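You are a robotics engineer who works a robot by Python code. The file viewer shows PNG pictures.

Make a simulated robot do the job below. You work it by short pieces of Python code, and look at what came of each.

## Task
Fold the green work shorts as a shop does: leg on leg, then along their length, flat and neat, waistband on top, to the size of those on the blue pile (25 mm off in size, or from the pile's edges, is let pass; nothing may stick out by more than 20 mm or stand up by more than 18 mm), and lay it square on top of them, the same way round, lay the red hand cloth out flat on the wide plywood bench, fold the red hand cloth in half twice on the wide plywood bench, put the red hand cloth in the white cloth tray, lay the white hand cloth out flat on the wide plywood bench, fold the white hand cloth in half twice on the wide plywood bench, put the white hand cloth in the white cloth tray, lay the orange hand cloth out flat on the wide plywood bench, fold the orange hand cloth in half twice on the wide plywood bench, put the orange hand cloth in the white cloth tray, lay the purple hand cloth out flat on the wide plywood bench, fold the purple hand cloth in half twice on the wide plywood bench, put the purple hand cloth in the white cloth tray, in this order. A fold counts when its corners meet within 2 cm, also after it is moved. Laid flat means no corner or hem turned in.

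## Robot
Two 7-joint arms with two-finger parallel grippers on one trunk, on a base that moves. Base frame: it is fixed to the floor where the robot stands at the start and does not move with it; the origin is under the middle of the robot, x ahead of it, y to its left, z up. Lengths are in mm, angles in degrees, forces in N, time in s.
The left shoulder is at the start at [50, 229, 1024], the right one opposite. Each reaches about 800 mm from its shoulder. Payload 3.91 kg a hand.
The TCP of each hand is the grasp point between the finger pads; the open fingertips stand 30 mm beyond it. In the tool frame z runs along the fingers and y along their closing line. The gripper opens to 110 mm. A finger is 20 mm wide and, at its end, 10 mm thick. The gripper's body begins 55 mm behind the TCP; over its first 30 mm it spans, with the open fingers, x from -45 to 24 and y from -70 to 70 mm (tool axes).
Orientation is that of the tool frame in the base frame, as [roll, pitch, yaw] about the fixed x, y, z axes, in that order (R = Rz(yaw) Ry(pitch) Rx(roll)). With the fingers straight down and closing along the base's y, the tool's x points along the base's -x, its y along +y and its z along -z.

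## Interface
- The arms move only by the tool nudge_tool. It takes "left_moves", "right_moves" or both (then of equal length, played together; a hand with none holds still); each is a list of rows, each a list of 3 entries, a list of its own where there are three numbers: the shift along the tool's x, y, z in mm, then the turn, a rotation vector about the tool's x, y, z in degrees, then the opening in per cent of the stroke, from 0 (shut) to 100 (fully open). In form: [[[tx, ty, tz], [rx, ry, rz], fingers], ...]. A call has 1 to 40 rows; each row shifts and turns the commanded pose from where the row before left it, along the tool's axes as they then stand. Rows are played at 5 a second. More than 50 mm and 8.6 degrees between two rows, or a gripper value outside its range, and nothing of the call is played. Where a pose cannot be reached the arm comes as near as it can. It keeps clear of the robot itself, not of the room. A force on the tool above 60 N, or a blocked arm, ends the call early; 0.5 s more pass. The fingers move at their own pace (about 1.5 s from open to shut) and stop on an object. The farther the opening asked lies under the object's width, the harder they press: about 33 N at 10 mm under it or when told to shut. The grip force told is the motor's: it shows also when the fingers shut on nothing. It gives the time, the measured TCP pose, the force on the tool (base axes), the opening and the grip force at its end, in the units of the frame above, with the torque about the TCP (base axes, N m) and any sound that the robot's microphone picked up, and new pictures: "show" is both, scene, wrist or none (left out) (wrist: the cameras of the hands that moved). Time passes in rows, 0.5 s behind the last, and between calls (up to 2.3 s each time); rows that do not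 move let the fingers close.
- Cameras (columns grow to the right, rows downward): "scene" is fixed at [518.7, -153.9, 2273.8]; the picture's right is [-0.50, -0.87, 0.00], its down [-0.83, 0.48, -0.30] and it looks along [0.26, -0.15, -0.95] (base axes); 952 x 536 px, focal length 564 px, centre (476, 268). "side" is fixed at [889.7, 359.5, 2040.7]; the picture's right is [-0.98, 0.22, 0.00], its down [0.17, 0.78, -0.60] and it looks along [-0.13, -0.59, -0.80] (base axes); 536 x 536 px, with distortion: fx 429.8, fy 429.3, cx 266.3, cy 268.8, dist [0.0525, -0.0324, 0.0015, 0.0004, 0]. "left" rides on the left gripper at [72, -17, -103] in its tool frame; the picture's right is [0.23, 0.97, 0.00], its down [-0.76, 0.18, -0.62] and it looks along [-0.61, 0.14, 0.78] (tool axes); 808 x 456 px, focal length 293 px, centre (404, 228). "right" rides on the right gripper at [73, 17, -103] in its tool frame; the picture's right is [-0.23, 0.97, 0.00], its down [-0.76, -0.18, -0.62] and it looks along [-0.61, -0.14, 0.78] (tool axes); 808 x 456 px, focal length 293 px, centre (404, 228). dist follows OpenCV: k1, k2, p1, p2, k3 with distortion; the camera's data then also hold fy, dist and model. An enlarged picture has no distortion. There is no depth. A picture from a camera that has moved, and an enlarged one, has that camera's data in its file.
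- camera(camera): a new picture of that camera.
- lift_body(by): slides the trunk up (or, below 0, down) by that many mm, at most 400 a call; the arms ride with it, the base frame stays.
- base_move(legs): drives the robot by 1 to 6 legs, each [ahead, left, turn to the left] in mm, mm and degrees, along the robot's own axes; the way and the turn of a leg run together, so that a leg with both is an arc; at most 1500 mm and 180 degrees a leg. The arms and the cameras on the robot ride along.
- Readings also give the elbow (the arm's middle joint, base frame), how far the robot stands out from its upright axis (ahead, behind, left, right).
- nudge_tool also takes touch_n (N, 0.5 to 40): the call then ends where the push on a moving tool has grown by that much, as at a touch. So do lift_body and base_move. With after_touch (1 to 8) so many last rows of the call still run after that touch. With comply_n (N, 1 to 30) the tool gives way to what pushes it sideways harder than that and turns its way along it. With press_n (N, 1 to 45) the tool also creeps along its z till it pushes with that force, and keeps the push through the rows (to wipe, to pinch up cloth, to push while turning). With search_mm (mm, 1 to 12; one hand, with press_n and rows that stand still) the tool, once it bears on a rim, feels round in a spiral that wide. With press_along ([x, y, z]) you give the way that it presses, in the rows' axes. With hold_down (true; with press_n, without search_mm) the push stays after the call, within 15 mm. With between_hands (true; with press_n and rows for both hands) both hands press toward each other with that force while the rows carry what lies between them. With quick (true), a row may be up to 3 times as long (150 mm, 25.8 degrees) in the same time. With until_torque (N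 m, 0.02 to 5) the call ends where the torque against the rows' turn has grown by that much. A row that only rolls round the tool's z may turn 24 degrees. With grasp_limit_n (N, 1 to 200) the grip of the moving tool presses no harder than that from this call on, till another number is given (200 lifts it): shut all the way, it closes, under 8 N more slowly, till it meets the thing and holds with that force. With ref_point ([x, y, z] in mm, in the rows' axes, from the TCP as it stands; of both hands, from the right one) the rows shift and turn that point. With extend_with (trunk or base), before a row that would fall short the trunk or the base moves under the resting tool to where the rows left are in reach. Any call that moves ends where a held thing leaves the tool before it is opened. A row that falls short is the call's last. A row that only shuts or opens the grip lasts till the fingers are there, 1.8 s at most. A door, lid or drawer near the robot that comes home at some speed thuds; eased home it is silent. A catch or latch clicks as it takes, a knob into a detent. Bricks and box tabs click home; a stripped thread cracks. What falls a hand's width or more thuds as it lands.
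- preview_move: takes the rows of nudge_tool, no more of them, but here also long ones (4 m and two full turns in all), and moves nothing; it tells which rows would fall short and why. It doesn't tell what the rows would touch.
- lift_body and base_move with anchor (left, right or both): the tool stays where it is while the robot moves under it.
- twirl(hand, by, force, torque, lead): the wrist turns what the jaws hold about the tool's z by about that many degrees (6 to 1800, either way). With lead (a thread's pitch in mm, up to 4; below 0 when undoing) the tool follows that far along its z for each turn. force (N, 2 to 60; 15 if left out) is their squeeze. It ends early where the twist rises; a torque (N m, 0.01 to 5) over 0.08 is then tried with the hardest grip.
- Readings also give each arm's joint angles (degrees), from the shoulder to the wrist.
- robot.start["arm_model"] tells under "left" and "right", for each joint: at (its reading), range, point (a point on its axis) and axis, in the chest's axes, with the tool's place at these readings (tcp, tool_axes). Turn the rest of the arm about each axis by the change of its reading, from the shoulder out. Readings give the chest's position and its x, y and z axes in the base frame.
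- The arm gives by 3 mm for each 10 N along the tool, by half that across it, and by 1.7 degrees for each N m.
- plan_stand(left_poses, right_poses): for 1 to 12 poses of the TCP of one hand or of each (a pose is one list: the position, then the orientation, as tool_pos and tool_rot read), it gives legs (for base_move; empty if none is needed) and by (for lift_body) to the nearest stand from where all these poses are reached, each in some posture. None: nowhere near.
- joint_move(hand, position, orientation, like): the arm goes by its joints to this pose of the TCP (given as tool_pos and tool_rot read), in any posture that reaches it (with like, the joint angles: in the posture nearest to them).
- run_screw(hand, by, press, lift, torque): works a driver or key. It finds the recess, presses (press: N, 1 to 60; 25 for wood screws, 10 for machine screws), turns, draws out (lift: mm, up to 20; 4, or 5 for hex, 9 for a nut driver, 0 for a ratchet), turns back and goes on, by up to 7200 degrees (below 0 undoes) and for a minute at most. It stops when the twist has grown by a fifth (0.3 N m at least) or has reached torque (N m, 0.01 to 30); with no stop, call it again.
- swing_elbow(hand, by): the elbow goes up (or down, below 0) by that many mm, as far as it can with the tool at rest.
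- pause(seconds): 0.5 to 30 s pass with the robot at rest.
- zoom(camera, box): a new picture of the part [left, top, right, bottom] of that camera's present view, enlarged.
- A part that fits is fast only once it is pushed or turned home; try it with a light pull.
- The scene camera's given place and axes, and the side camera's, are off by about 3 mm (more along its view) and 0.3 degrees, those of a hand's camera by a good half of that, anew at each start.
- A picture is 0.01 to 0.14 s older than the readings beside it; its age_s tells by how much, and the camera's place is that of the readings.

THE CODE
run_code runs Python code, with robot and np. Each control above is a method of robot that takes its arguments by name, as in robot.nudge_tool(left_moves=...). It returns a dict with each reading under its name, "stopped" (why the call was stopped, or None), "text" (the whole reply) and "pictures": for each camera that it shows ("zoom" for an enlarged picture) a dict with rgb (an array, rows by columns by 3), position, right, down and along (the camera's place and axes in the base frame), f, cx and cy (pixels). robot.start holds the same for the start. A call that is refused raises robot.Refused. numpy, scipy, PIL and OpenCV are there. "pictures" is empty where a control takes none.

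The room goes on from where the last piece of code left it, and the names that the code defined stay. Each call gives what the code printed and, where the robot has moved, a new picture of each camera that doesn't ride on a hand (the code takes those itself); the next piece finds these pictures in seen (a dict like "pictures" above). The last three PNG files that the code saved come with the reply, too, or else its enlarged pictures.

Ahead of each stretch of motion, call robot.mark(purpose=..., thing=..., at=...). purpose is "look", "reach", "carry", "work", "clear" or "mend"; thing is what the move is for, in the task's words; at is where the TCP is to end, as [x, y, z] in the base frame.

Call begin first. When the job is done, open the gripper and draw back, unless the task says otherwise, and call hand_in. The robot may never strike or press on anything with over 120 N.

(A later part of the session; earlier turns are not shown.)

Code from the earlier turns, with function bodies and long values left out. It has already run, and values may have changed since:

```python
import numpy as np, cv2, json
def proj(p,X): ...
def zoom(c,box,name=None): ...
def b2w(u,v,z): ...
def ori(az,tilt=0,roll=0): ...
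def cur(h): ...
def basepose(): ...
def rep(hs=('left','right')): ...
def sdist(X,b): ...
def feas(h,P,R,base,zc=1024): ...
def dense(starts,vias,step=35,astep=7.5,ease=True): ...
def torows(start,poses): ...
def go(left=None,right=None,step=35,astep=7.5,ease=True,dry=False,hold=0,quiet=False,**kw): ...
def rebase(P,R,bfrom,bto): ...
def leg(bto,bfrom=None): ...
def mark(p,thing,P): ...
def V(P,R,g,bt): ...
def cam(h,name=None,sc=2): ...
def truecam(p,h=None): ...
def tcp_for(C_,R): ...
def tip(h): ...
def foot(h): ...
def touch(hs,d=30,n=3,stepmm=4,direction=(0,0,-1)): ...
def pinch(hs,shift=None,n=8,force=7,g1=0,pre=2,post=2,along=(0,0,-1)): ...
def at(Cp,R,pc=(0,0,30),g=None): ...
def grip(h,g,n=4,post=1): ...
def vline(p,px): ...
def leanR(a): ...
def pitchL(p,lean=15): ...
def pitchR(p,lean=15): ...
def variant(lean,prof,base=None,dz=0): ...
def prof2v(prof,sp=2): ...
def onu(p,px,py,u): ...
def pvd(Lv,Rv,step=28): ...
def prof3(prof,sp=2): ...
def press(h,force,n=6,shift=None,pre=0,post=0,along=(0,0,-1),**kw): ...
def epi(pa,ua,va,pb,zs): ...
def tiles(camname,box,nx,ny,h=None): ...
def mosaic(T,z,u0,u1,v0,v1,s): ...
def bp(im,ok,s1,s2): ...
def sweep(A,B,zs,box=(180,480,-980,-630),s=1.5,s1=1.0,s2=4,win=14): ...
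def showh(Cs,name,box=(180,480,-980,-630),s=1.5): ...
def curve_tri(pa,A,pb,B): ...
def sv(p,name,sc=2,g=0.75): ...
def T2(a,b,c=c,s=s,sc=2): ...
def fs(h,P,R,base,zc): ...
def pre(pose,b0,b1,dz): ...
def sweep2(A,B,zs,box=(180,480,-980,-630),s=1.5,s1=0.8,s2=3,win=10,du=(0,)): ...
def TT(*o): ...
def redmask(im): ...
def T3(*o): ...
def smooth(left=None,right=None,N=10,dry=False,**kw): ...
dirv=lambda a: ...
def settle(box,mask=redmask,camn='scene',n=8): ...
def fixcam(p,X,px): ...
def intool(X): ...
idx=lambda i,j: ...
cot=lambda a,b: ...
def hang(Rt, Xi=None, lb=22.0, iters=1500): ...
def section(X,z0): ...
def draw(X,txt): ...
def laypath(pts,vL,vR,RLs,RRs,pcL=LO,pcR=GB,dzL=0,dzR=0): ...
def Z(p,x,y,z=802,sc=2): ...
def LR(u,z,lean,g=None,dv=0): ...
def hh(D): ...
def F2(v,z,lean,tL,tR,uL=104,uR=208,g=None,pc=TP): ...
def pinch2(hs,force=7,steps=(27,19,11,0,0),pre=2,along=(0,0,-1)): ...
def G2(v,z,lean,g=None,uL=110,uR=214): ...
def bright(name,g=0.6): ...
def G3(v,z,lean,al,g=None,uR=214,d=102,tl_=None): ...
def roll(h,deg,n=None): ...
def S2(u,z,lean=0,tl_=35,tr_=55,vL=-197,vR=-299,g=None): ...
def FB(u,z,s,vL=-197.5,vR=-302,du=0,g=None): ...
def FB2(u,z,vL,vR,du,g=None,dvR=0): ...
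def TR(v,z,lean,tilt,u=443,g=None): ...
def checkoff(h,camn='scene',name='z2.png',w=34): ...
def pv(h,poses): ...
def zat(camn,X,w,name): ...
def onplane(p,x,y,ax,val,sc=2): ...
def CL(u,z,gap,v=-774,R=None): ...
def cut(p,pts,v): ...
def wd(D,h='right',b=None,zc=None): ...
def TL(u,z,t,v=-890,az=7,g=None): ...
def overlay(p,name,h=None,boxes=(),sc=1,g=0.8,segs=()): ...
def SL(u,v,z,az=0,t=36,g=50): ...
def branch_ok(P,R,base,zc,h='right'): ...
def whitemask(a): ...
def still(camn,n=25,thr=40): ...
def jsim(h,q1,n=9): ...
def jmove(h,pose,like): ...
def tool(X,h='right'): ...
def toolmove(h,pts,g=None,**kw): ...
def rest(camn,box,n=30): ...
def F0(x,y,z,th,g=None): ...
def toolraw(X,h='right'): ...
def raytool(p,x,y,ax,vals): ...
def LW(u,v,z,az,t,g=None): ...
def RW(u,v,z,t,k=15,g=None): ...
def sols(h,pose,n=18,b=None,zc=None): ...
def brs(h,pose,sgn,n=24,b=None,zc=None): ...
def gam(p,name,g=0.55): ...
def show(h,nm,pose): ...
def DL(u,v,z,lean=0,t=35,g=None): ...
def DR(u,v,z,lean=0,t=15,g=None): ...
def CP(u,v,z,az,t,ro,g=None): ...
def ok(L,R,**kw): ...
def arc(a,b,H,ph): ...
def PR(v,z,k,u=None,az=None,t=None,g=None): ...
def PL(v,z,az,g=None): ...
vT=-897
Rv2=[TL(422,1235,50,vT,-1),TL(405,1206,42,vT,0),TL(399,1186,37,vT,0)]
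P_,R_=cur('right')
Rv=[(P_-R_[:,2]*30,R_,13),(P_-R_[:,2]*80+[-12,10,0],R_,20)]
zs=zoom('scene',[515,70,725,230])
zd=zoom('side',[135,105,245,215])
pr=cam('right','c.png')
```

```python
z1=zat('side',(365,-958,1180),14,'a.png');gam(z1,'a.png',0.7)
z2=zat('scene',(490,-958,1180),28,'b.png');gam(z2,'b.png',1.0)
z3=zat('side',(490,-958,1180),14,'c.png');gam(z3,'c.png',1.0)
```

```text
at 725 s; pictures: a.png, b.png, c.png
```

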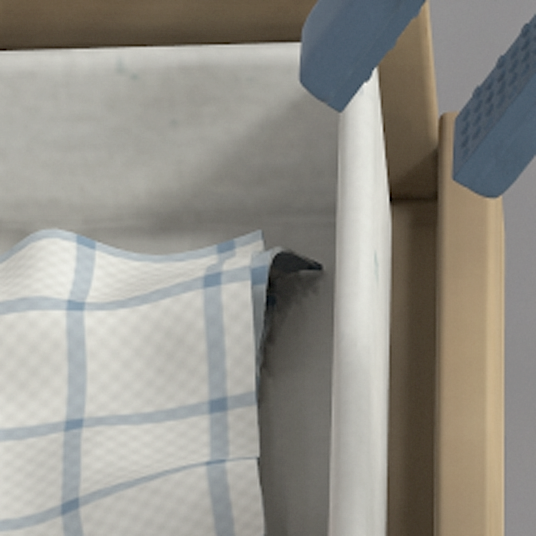

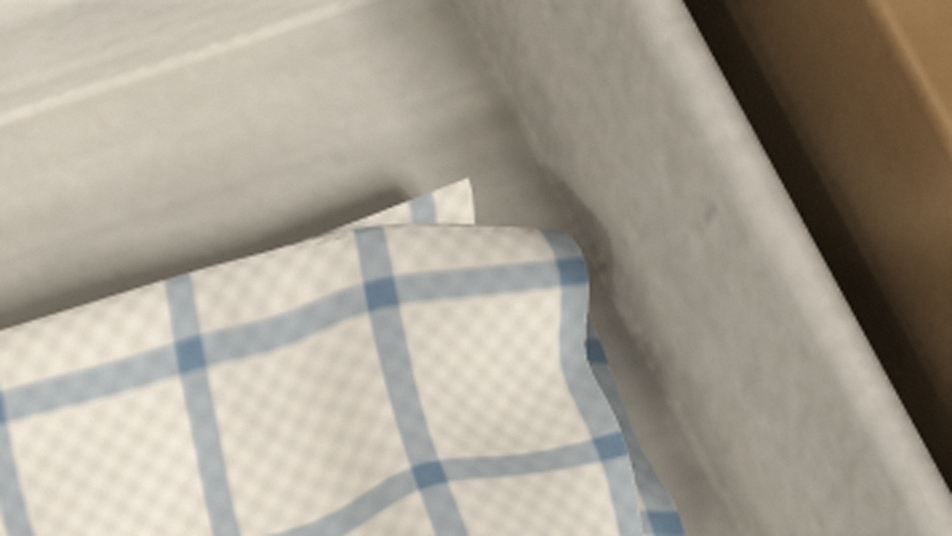

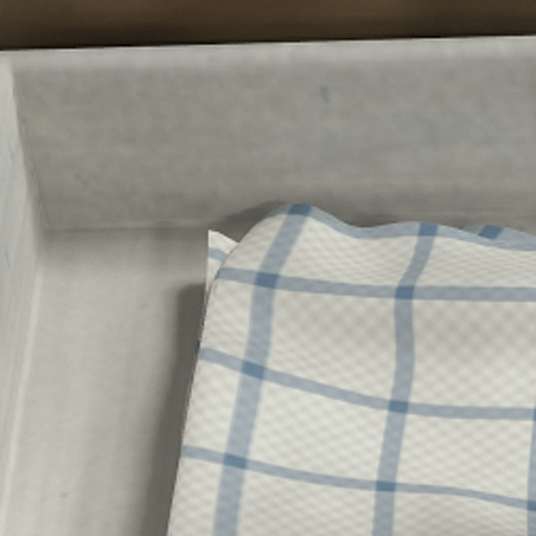

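```python
print('M',T3((z2,470,180,1),(z3,208,230,1)))
print('cross',T3((z2,572,270,1),(z3,298,210,1)))
print("M'",T3((z2,565,232,1),(z3,245,238,1)))
for z in (1178,1185,1192): print(z,'LT',Z(z1,322,267,z,1),'top',Z(z1,262,231,z,1),'2nd',Z(z1,278,249,z,1), "M'",Z(z2,565,232,z,1),'M',Z(z2,470,180,z,1))
zr=zoom('right',[270,0,430,90]);gam(zr,'a.png',0.8)
```

```text
M (array([ 500. , -959. , 1188.1]), [0.9, 0.9])
cross (array([ 482.6, -966.5, 1187.1]), [0.7, 0.7])
M' (array([ 495.9, -977.1, 1172.7]), [1.5, 1.5])
1178 LT [ 354.1 -960.5 1178. ] top [ 366.7 -973.3 1178. ] 2nd [ 363.2 -967.  1178. ] M' [ 491.8 -973.2 1178. ] M [ 503.9 -964.4 1178. ]
1185 LT [ 353.3 -950.7 1185. ] top [ 365.8 -963.4 1185. ] 2nd [ 362.4 -957.2 1185. ] M' [ 488.6 -969.1 1185. ] M [ 500.5 -960.4 1185. ]
1192 LT [ 352.6 -941.  1192. ] top [ 364.9 -953.5 1192. ] 2nd [ 361.6 -947.4 1192. ] M' [ 485.3 -965.  1192. ] M [ 497.2 -956.3 1192. ]
at 725 s; pictures: a.png
```

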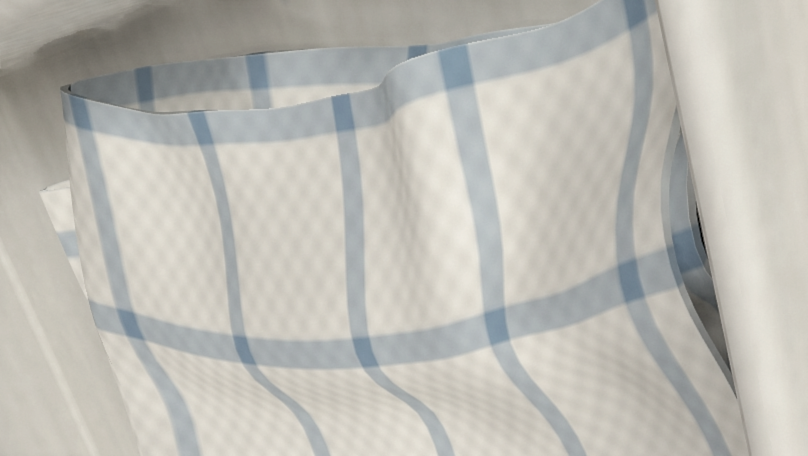

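```python
tr=truecam(zr,'right')
a=T3((z2,470,180,1),(tr,40,190,1));b=T3((z2,565,232,1),(tr,66,87,1));print(a,b,np.linalg.norm(a[0]-b[0]))
a=T3((z3,208,230,1),(tr,40,190,1));print(a)
for X in [b[0]]: print(proj(z3,b2w(*X)))
print(zr['position'],pr['position'])
rep()
```

```text
(array([ 497.2, -956.3, 1192.2]), [0.1, 0.1]) (array([ 487.4, -967.6, 1187.2]), [0.2, 0.2]) 15.771176240217525
(array([ 500.2, -956.4, 1190.5]), [0.1, 0.1])
[278.  208.3]
[ 672.2 -812.  1351.1] [ 672.2 -812.  1351.1]
t 725.2 stopped None base [-263.9 -496.9    0.3] chest z 1278.8
  left [ 124.1 -226.2 1166. ] [-19.4  28.   -0. ] w 28.1 gf 0.1 F [-0.8 -0.1 -1. ] q [ 129.   84. -118.  133.  -94.   71.   31.] elb [-173.   36. 1305.]
  right [ 323.5 -886.6 1278. ] [-0.2 37.  90. ] w 23.2 gf 0.0 F [-0.2 -0.7 -0.2] q [ 78.  52. -42.  85.  62. -93. -69.] elb [ -17. -965. 1253.]
at 725 s; pictures: none, as the robot has not moved
```

```python
Rq=ori(0,37,90)
print(Rq.round(2))
s=1 if Rq[2,1]<0 else -1
NE=(0,s*21.5,30)
R=[at((392,-915,1228),Rq,NE,20),at((405,-933,1203),Rq,NE,20)]
if ok(None,R):
    mark('reach','white hand cloth',R[-1][0]);go(None,R,step=25)
    pr=cam('right','a.png');zr=zoom('right',[380,0,580,112]);gam(zr,'b.png',0.6)
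    z1=zat('side',(365,-958,1180),14,'c.png');gam(z1,'c.png',0.7)
```

```text
[[ 0.  -0.8  0.6]
 [-1.  -0.   0. ]
 [ 0.  -0.6 -0.8]]
rows 5 {'right': {}}
every row is in reach
{"right joints allow a turn about the tool's z of": [300.0, -90.0]}
t 726.9 stopped None base [-263.9 -496.9    0.3] chest z 1278.9
  right [ 404.4 -933.2 1239.8] [ 0.  36.7 90.2] w 23.2 gf 0.0 F [ 0.  -0.6  0. ] q [ 82.  42. -45.  57.  58. -82. -86.] elb [  22. -927. 1259.]
at 727 s; pictures: scene, side, a.png, b.png, c.png
```

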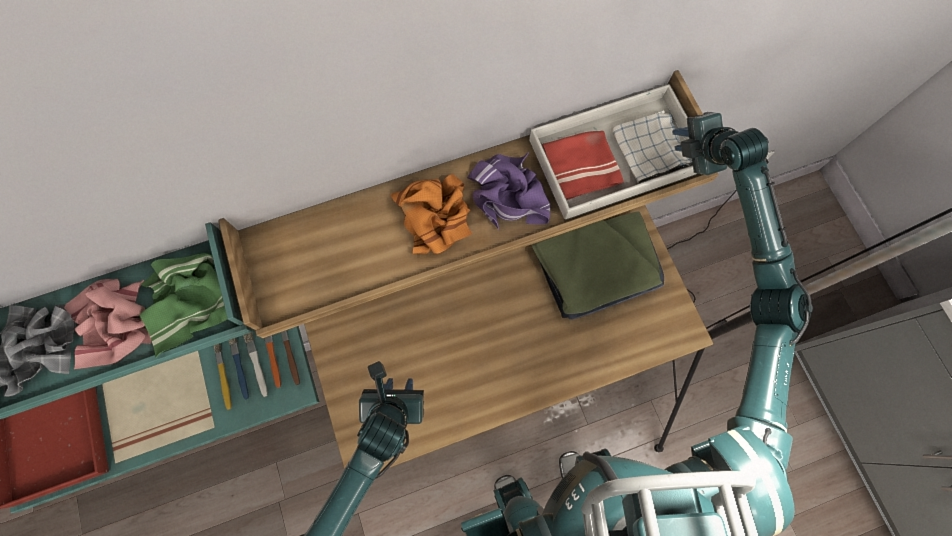

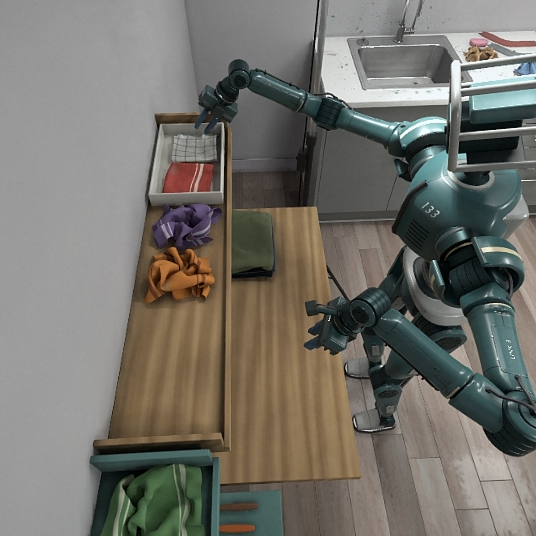

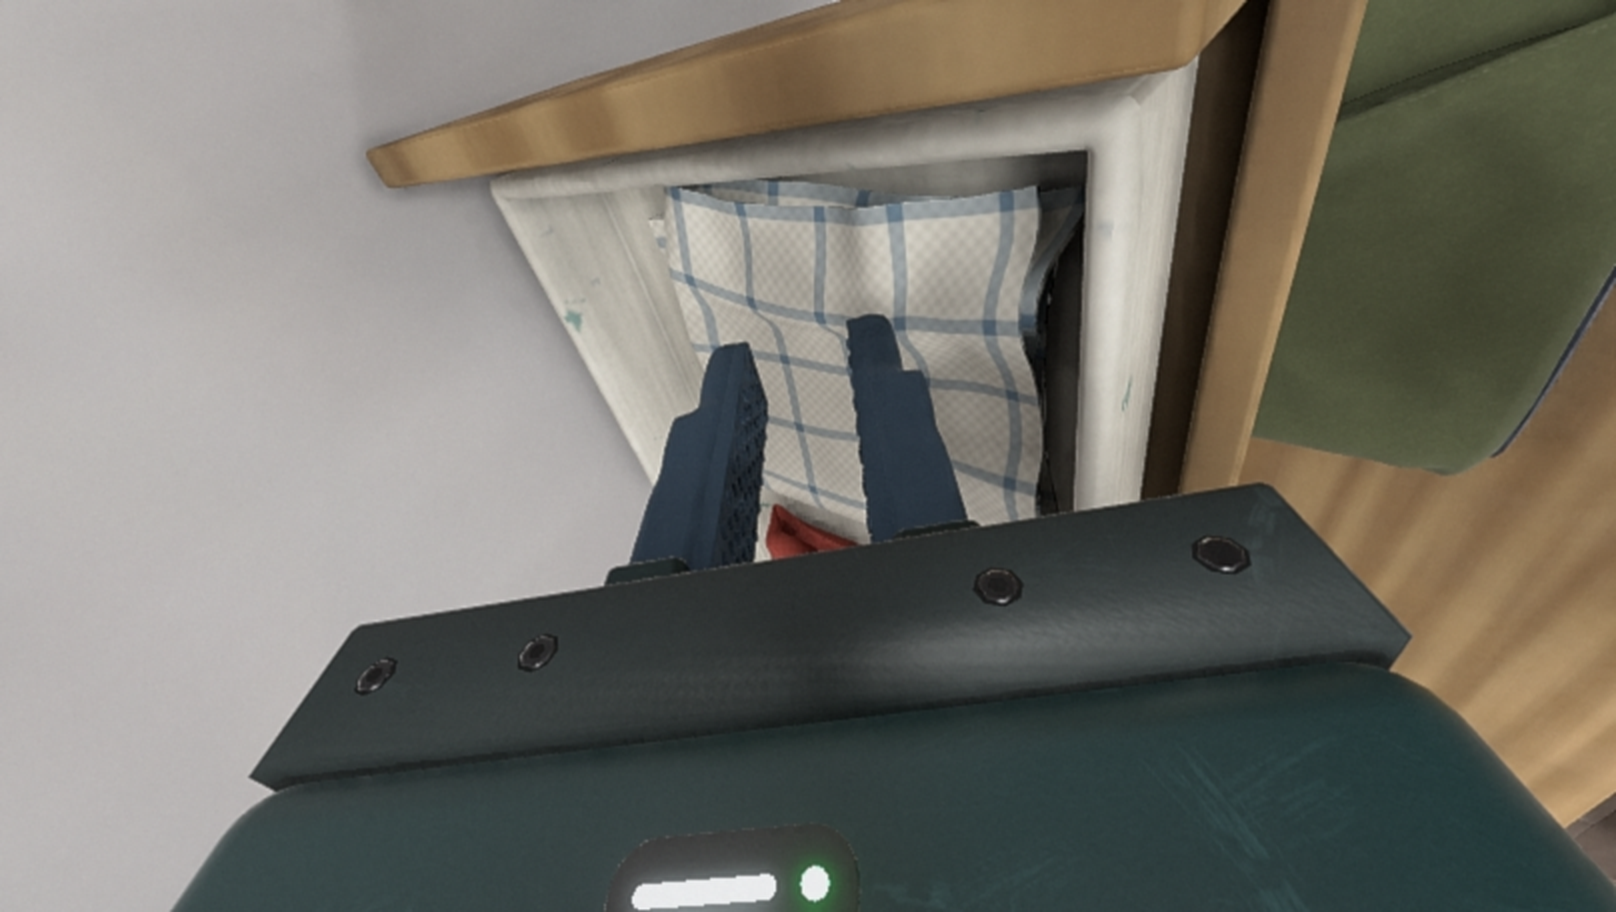

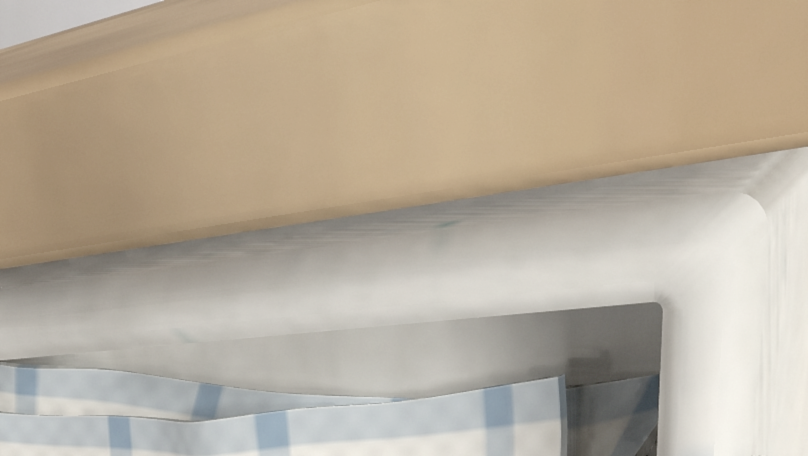

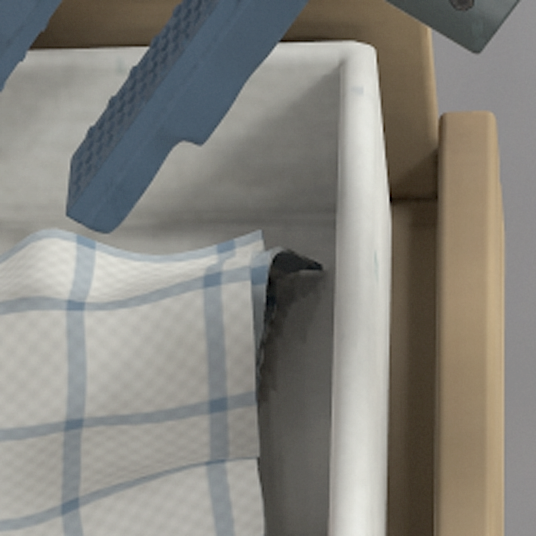

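```python
zr=zoom('right',[470,80,600,190]);gam(zr,'a.png',0.5);print(zr['rgb'].shape)
tr=truecam(pr,'right')
print('top',T3((tr,1037,186,2),(z1,262,231,1)))
print('LT',T3((tr,1087,185,2),(z1,322,267,1)))
```

```text
(456, 808, 3)
top (array([ 370. , -963.8, 1186.5]), [4.4, 4.4])
LT (array([ 360.3, -961.3, 1179.4]), [6.4, 6.4])
at 727 s; pictures: a.png
```

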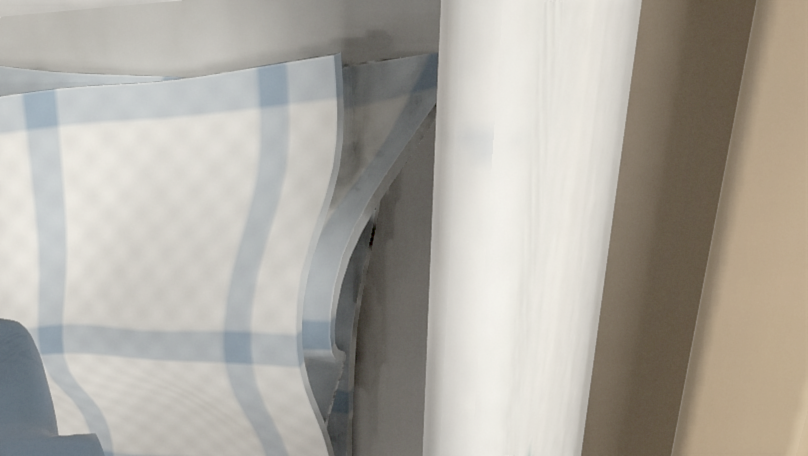

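```python
P,R_=cur('right')
mark('work','white hand cloth',P+[-14,-12,-33])
R=[at((405,-933,1182),Rq,NE,20)]
go(None,R,step=15,quiet=True)
r=touch('right',d=24,n=2,stepmm=3);P,R_=cur('right');print(r['stopped'],P+R_@NE)
press('right',2.5,n=6,shift=(-14,-12,0),pre=1,post=1);rep(['right']);P,R_=cur('right');print(P+R_@NE)
pr=cam('right','a.png');zr=zoom('right',[440,60,600,190]);gam(zr,'b.png',0.5)
z1=zat('side',(365,-958,1180),14,'c.png');gam(z1,'c.png',0.7)
```

```text
{"right joints allow a turn about the tool's z of": [310.0, -90.0]}
stopped in row 5 (right hand): the force on the tool changed by as much as was asked; the commanded pose now lies on the row's line, as far along as the tool got [ 404.9 -932.6 1173.4]
right low edge [ 407.8 -934.  1185.8] {}
t 731.1 stopped None base [-263.9 -496.9    0.3] chest z 1278.9
  right [ 389.8 -944.  1209.8] [ 0.  37.1 89.7] w 22.6 gf 0.1 F [2.1 0.5 4.3] q [ 76.  47. -43.  63.  59. -79. -85.] elb [   2. -945. 1238.]
[ 390.7 -944.1 1172.9]
at 731 s; pictures: scene, side, a.png, b.png, c.png
```

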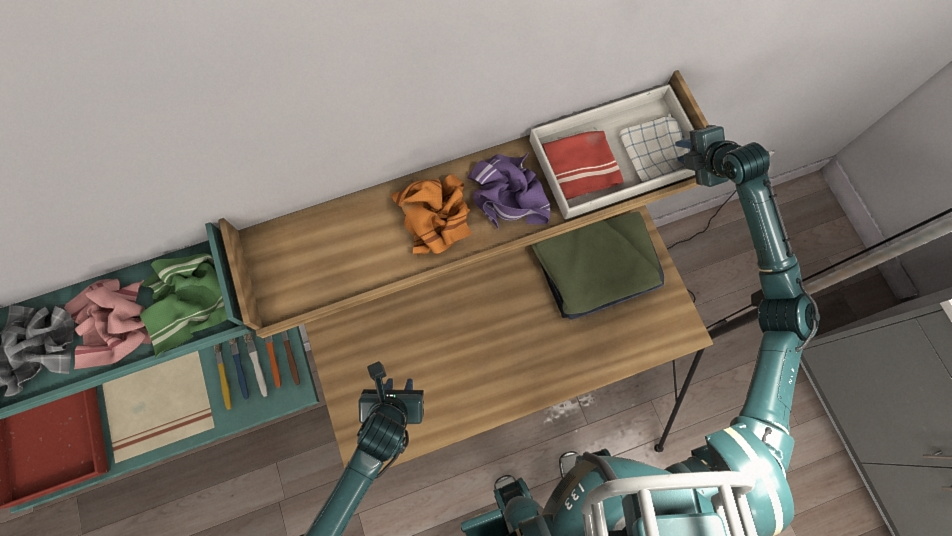

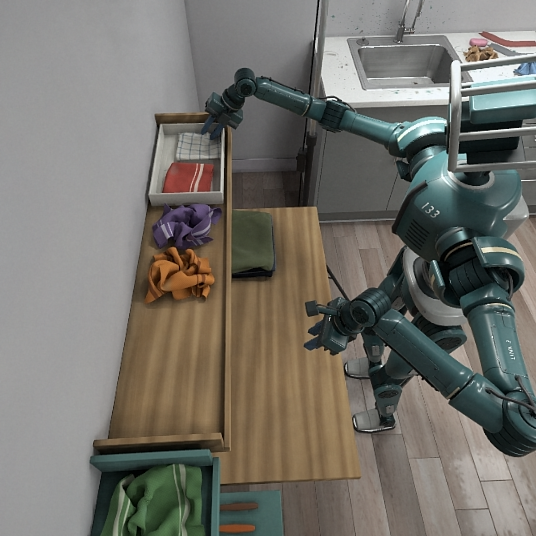

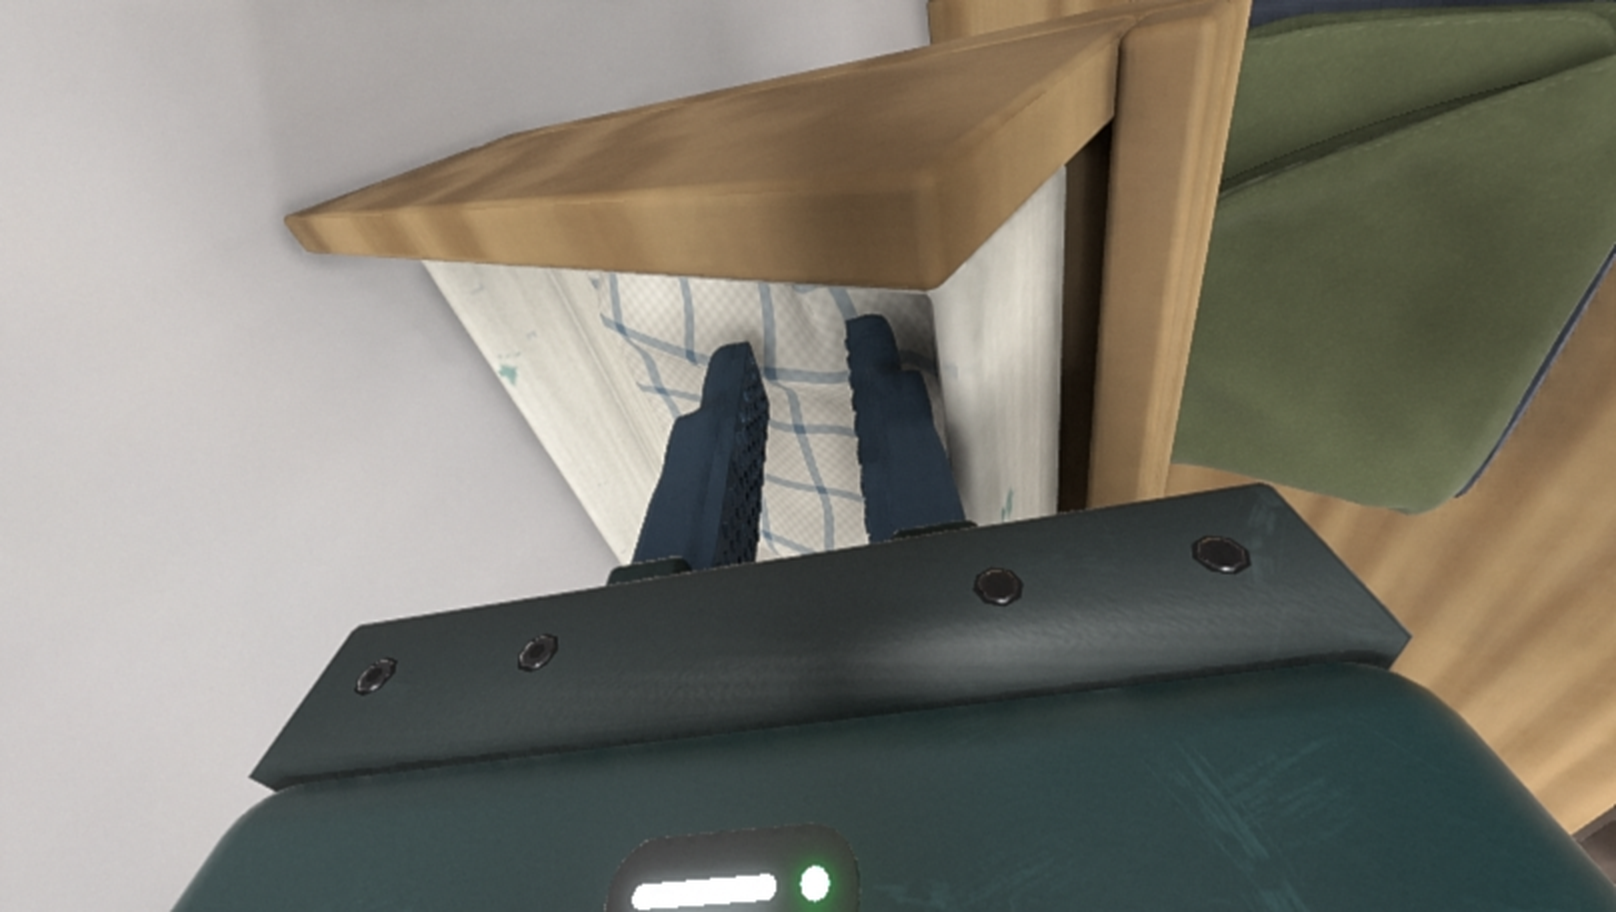

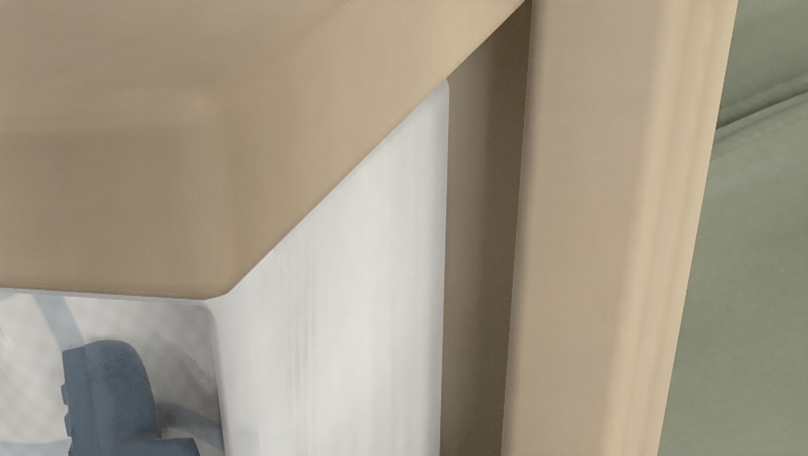

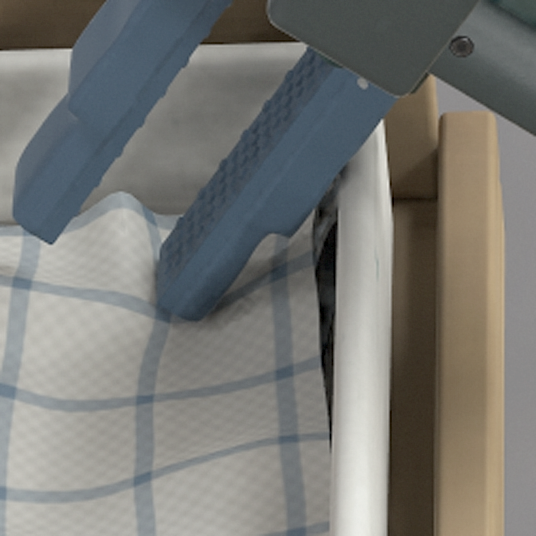

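```python
R=[at((392,-942,1195),Rq,NE,20),at((415,-905,1235),Rq,NE,20)]
mark('clear','white hand cloth',R[-1][0]);go(None,R,step=22)
pr=cam('right','a.png');zr=zoom('right',[440,0,600,150]);gam(zr,'b.png',0.5)
z1=zat('side',(365,-958,1180),14,'c.png');gam(z1,'c.png',0.6)
```

```text
{"right joints allow a turn about the tool's z of": [290.0, -90.0]}
t 732.6 stopped None base [-263.9 -496.9    0.3] chest z 1278.8
  right [ 413.8 -905.4 1270.7] [-0.2 36.9 89.8] w 23.2 gf 0.1 F [-0.2 -0.8 -0.2] q [ 86.  38. -45.  54.  55. -84. -84.] elb [  37. -907. 1277.]
at 733 s; pictures: scene, side, a.png, b.png, c.png
```

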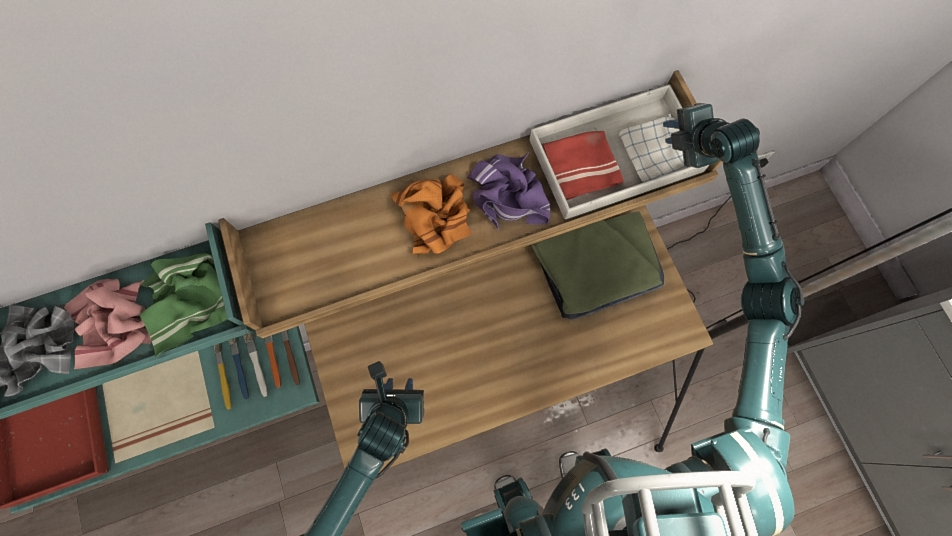

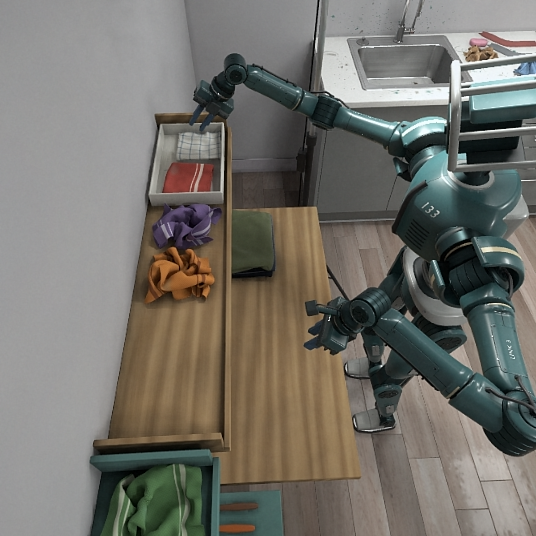

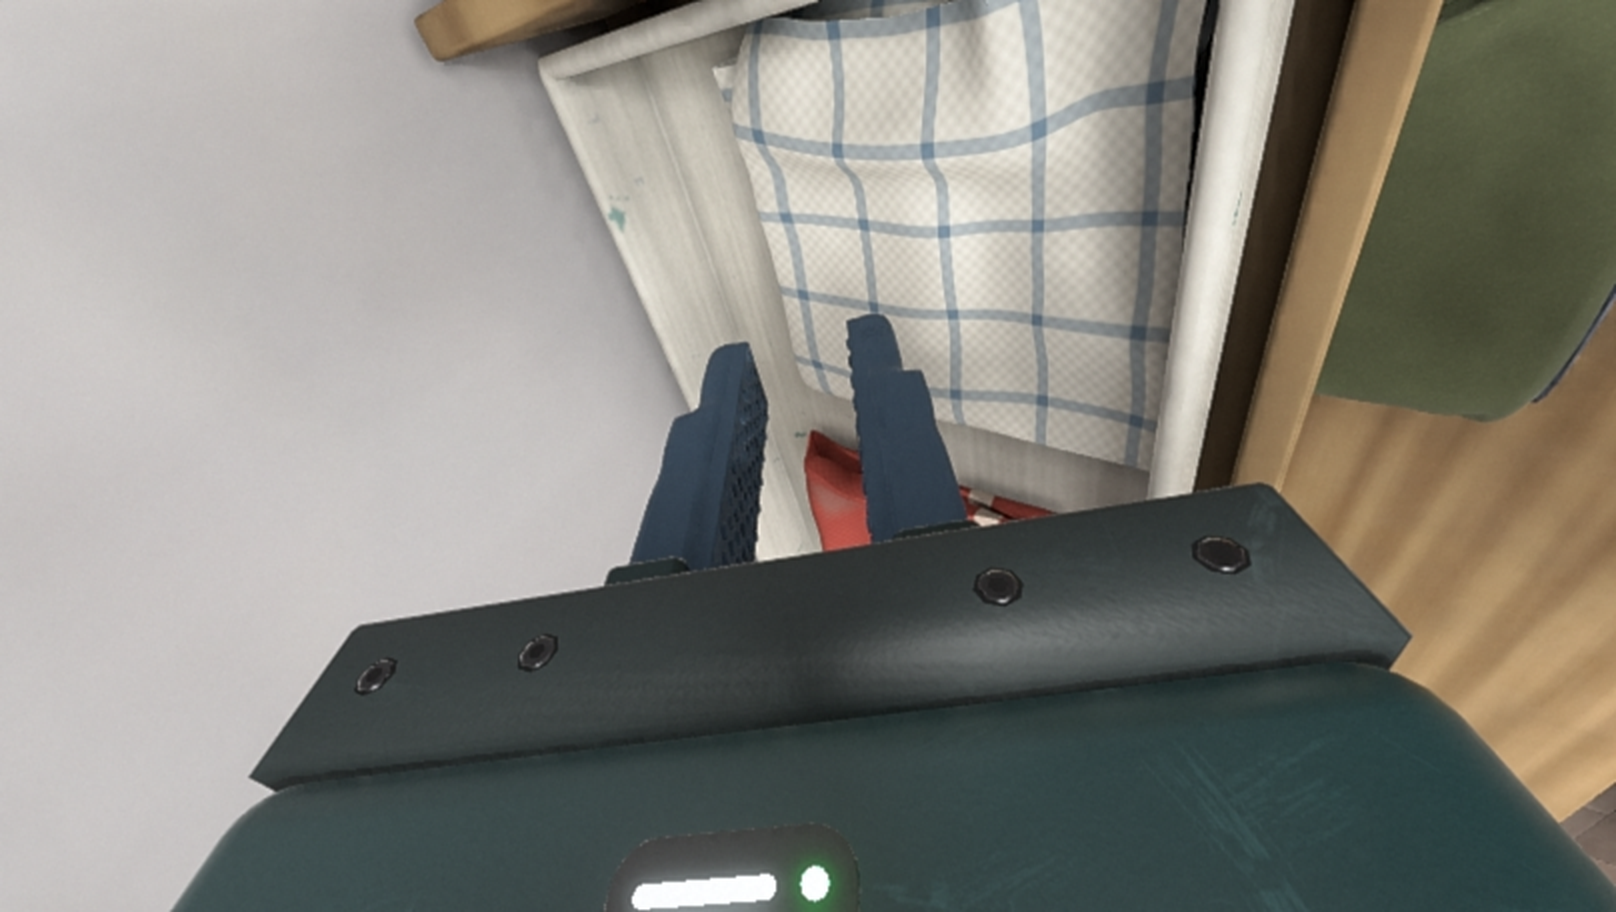

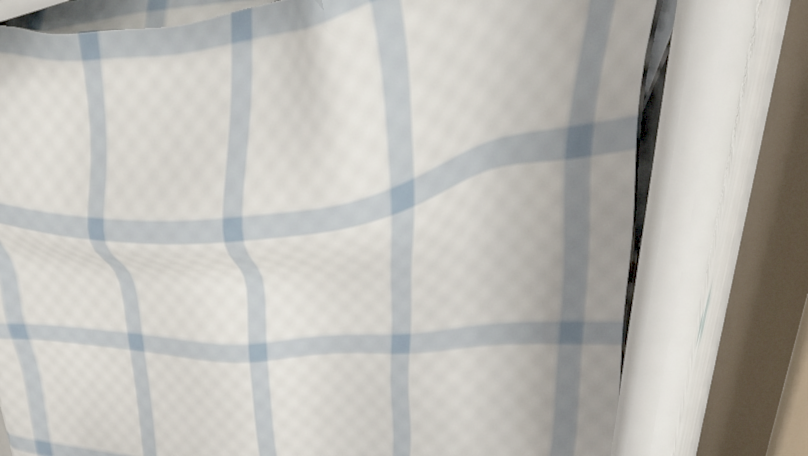

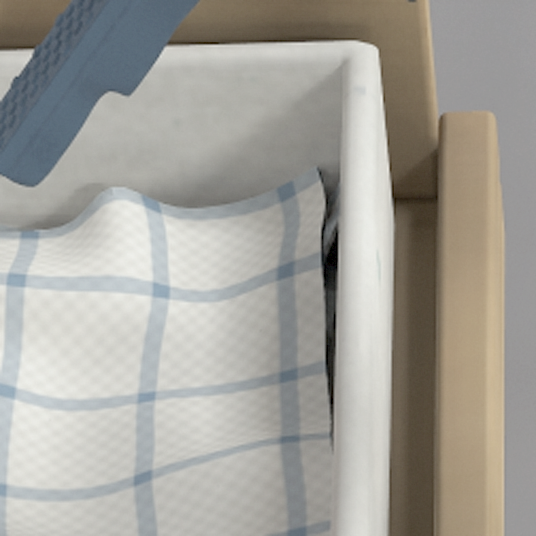

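```python
for z in (1180,1186,1192,1198): print(z,Z(z1,318,168,z,1))
zo=zoom('scene',[380,168,485,262]);gam(zo,'a.png',0.8)
zo2=zoom('side',[140,235,225,320]);gam(zo2,'b.png',0.8)
z2=zat('scene',(480,-965,1180),28,'c.png')
```

```text
1180 [ 355.3 -991.5 1180. ]
1186 [ 354.6 -982.9 1186. ]
1192 [ 354.  -974.3 1192. ]
1198 [ 353.3 -965.7 1198. ]
at 733 s; pictures: a.png, b.png, c.png
```

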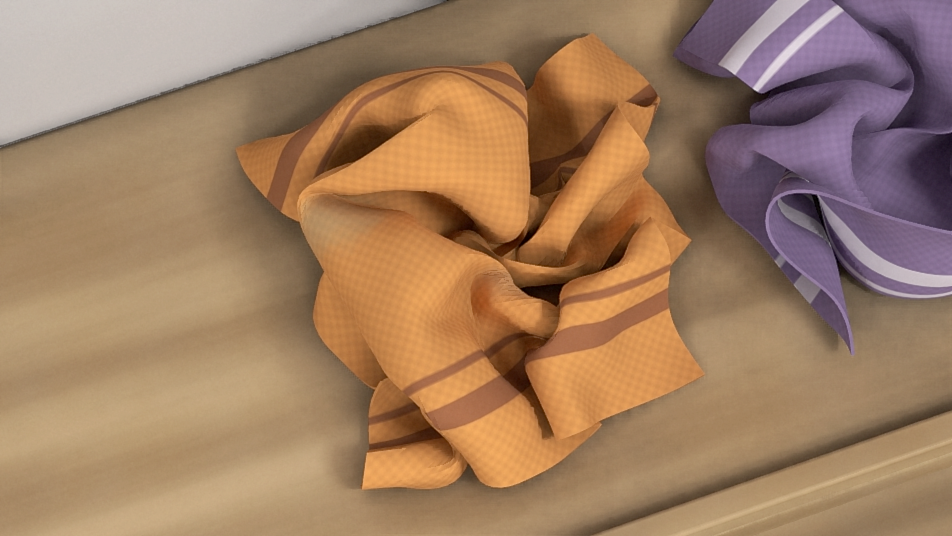

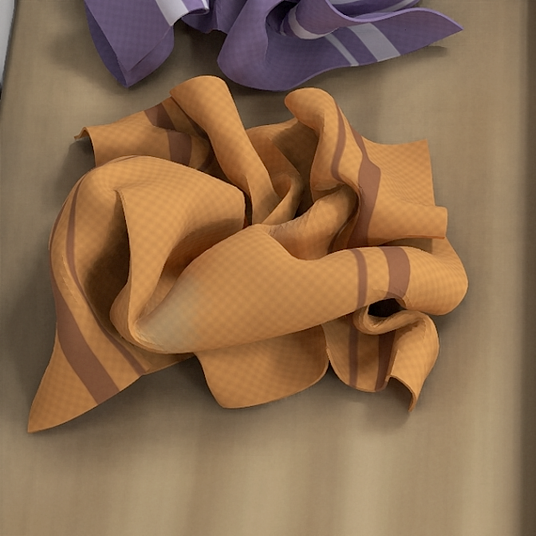

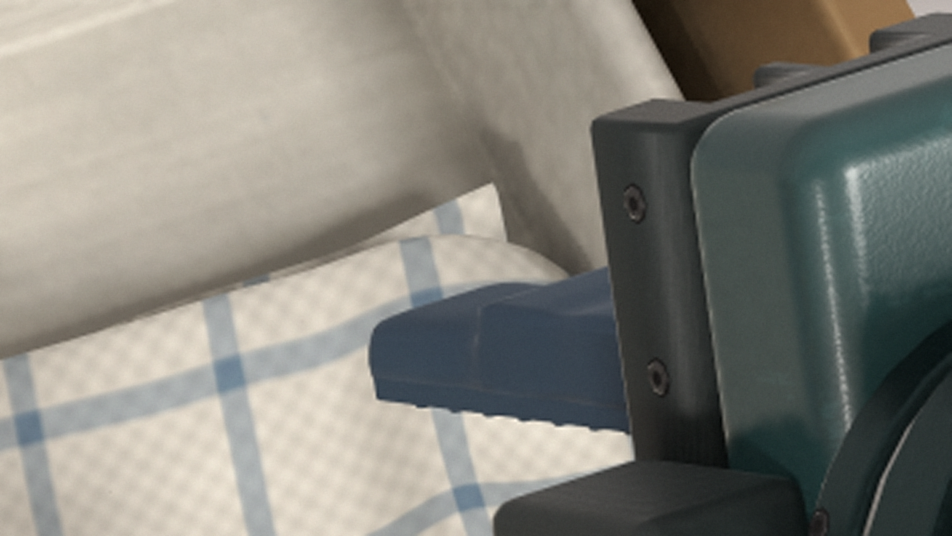

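```python
pts={'LF':((362,489),(412,412)),'RF':((703,374),(428,140)),'LB':((237,149),(28,432)),'RF hem end':((557,438),(447,209)),'LF stripe edge':((368,449),(380,391)),'LF stripe2':((370,420),(354,390)),'mid hump':((497,487),(466,287)),'RF stripe':((668,300),(365,147)),'LF hump':((455,480),(436,335))}
for k,(a,b) in pts.items(): print(k,T3((zo,*a,1),(zo2,*b,1)))
zl=zat('scene',(385,-345,1175),22,'a.png');zl2=zat('side',(385,-345,1175),16,'b.png')
pl=cam('left','c.png')
```

```text
LF (array([ 380.1, -332.1, 1165.4]), [0.3, 0.3])
RF (array([ 378.3, -463.5, 1168.5]), [0.4, 0.4])
LB (array([ 525.8, -330.2, 1164.6]), [0.3, 0.3])
RF hem end (array([ 364.1, -403.3, 1198.5]), [1.2, 1.2])
LF stripe edge (array([ 392. , -338.9, 1170.6]), [0.3, 0.3])
LF stripe2 (array([ 403.3, -342.9, 1166.5]), [1.0, 1.0])
mid hump (array([ 358.6, -377.8, 1182.2]), [0.1, 0.1])
RF stripe (array([ 406.1, -460. , 1171.7]), [3.2, 3.2])
LF hump (array([ 371.1, -365. , 1168.7]), [0.2, 0.2])
at 733 s; pictures: a.png, b.png, c.png
```

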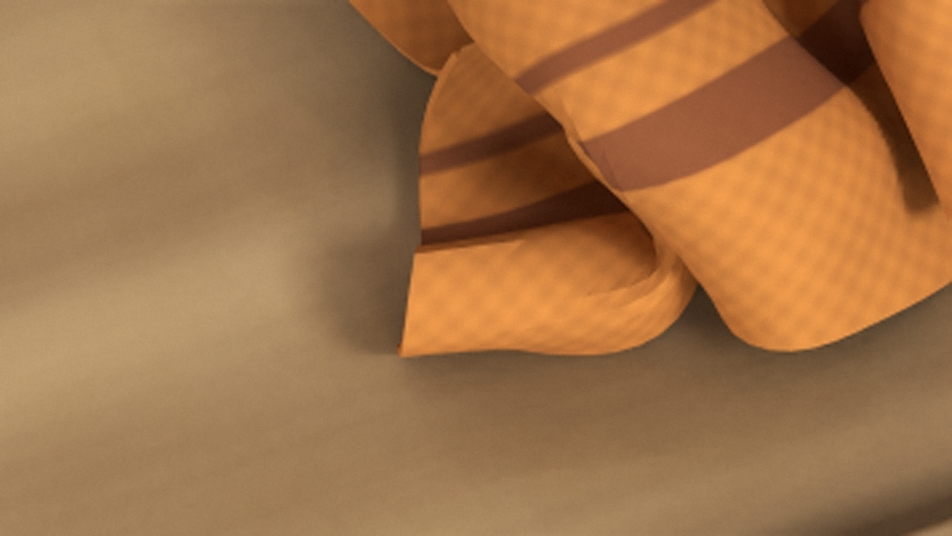

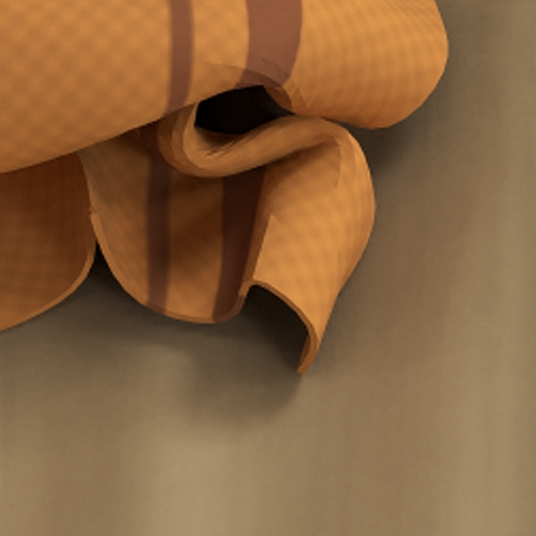

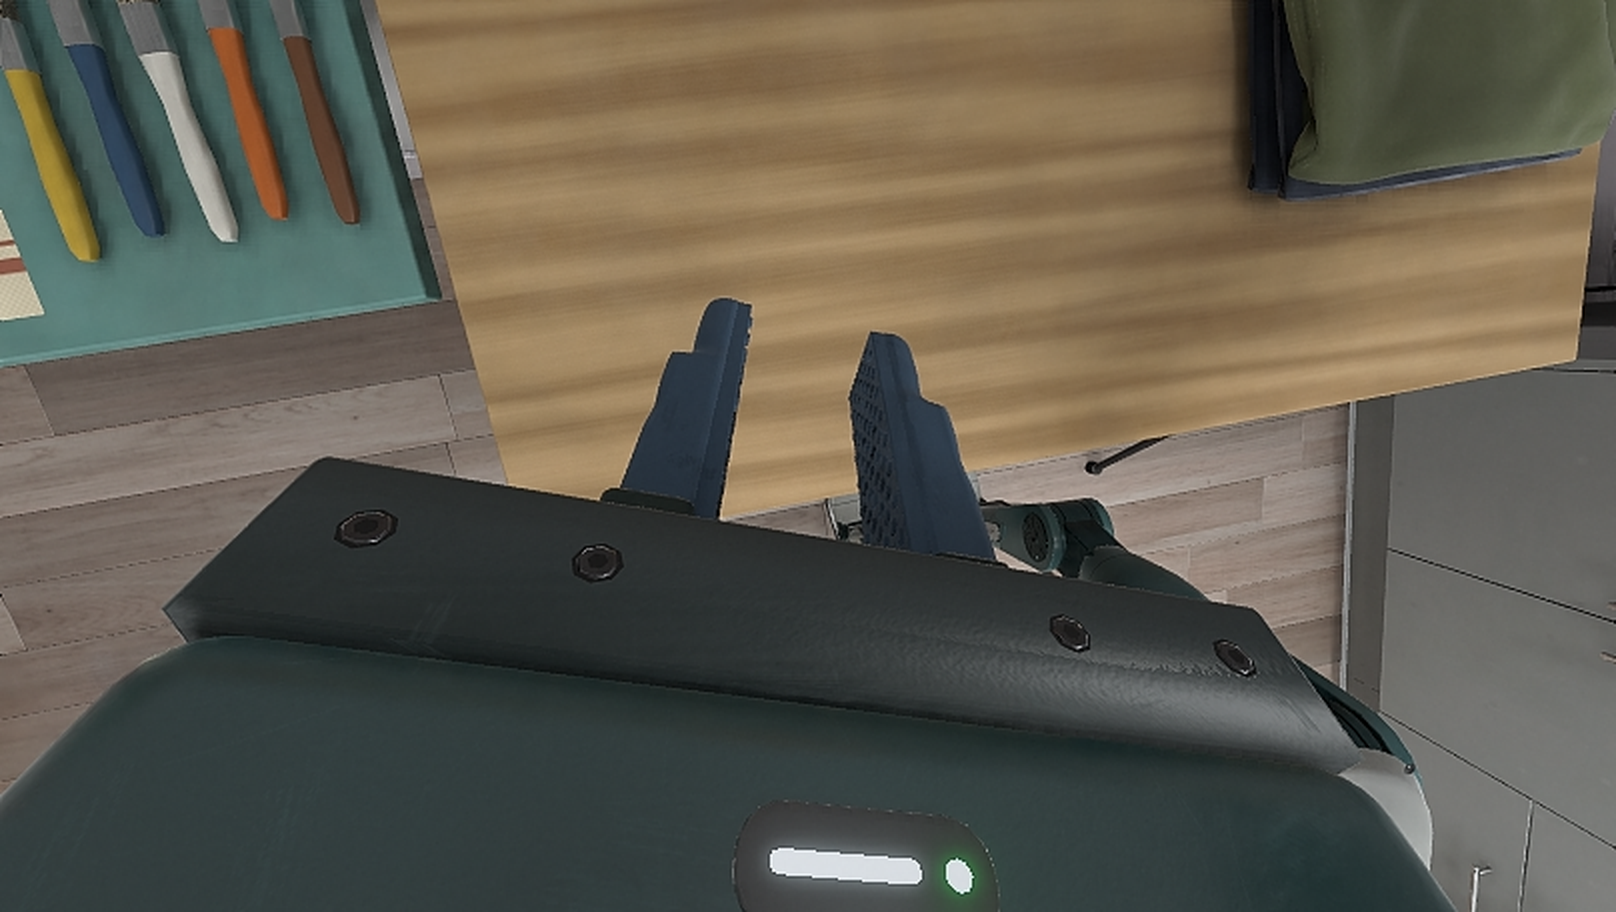

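```python
print(Z(zo,600,425,1165,1),Z(zo,600,425,1172,1))
print('arch top',T3((zl,416,250,1),(zl2,250,284,1)),'tip',T3((zl,401,355,1),(zl2,303,373,1)),'stripe',T3((zl,421,240,1),(zl2,225,318,1)),'ridge end',T3((zl,630,215,1),(zl2,275,172,1)))
Lh=LW(372,-335,1225,-68,38,32); Rh=LW(372,-470,1222,35,40,25)
print(feas('left',*LW(386,-343,1161,-70,38)[:2],basepose(),1279))
print(feas('right',*LW(396,-448,1161,35,40)[:2],basepose(),1279))
sols('right',LW(396,-448,1161,35,40));print();sols('left',LW(386,-343,1161,-70,38))
L=[(None,None,25),LW(220,-250,1215,-35,32,28),LW(300,-290,1235,-52,36,30),Lh]
R=[CP(370,-800,1275,5,38,72,22),CP(345,-660,1290,16,40,42,24),CP(345,-540,1265,28,40,14,25),Rh]
ok(L,R,step=45,astep=8);D=go(L,R,dry=True,step=45,astep=8);print(hh(D))
```

```text
[ 374.1 -421.8 1165. ] [ 371.7 -421.2 1172. ]
arch top (array([ 387.2, -338.2, 1181.3]), [0.4, 0.4]) tip (array([ 380.4, -332.1, 1165.3]), [0.0, 0.0]) stripe (array([ 392.2, -339.4, 1170.6]), [0.4, 0.4]) ridge end (array([ 385.9, -365.8, 1170.9]), [0.6, 0.6])
d=562 margin 44 sw 100 q [ 102.   30. -102.   54.  -48.   66.  -54.] elbow [  57. -128. 1331.] n=53
d=541 margin 32 sw 90 q [  95.    9.  -88.   63. -101.   58.   23.] elbow [  95. -755. 1308.] n=27
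   0 [ 63. -20.  -9.  63.   8. -89. 170.] [  56. -617. 1167.]
   20 [  67.  -10.  -26.   63. -155.   86.   -0.] [  73. -663. 1175.]
   40 [  72.   -1.  -42.   63.   41.  -80. -171.] [  87. -704. 1200.]
   40 [  72.   -1.  -42.   63. -139.   80.    9.] [  87. -704. 1200.]
   60 [  80.    5.  -60.   63.   56.  -72. -164.] [  95. -735. 1237.]
   60 [  80.    5.  -60.   63. -124.   72.   16.] [  95. -735. 1237.]
   80 [  90.    9.  -78.   63.   71.  -63. -159.] [  97. -752. 1283.]
   80 [  90.    9.  -78.   63. -109.   63.   21.] [  97. -752. 1283.]
   100 [ 100.    9.  -97.   63.   87.  -52. -156.] [  92. -754. 1333.]
   100 [100.   9. -97.  63. -93.  52.  24.] [  92. -754. 1333.]
   120 [ 110.    6. -116.   63.  105.  -42. -158.] [  81. -740. 1379.]
   120 [ 110.    6. -116.   63.  -75.   42.   22.] [  81. -740. 1379.]
   140 [ 119.    0. -133.   63.  128.  -32. -166.] [  66. -712. 1416.]
   140 [ 119.    0. -133.   63.  -52.   32.   14.] [  66. -712. 1416.]

   0 [  70.    4.    1.   54.   38. -107.  123.] [  82. -244. 1191.]
   0 [  70.    4.    1.   54. -142.  107.  -57.] [  82. -244. 1191.]
   20 [  71.   13.  -17.   54.   58. -101.  129.] [  78. -203. 1199.]
   20 [  71.   13.  -17.   54. -122.  101.  -51.] [  78. -203. 1199.]
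   40 [ 75.  21. -36.  54.  76. -92. 133.] [  73. -168. 1219.]
   40 [  75.   21.  -36.   54. -104.   92.  -47.] [  73. -168. 1219.]
   60 [ 82.  27. -57.  54.  94. -83. 133.] [  67. -141. 1251.]
   60 [ 82.  27. -57.  54. -86.  83. -47.] [  67. -141. 1251.]
   80 [ 91.  30. -79.  54. 112. -74. 131.] [  62. -127. 1290.]
   80 [ 91.  30. -79.  54. -68.  74. -49.] [  62. -127. 1290.]
   100 [ 102.   30. -102.   54.  132.  -66.  126.] [  57. -128. 1331.]
   100 [ 102.   30. -102.   54.  -48.   66.  -54.] [  57. -128. 1331.]
   120 [ 111.   27. -124.   54.  153.  -61.  118.] [  54. -142. 1370.]
   120 [ 111.   27. -124.   54.  -27.   61.  -62.] [  54. -142. 1370.]
   140 [ 118.   20. -145.   54.   -4.   58.  -72.] [  53. -169. 1401.]
rows 17 {'left': {('fing', 'orange'): (3, 16)}, 'right': {('fing', 'purple'): (5, 15), ('fing', 'orange'): (0, 16)}}
every row is in reach
rows 17 {'left': {('fing', 'orange'): (3, 16)}, 'right': {('fing', 'purple'): (5, 15), ('fing', 'orange'): (0, 16)}}
every row is in reach
[577, 540, 505, 478, 446, 412, 380, 347, 313, 283, 256, 231, 206, 179, 142, 100, 83]
at 733 s; pictures: scene, side
```

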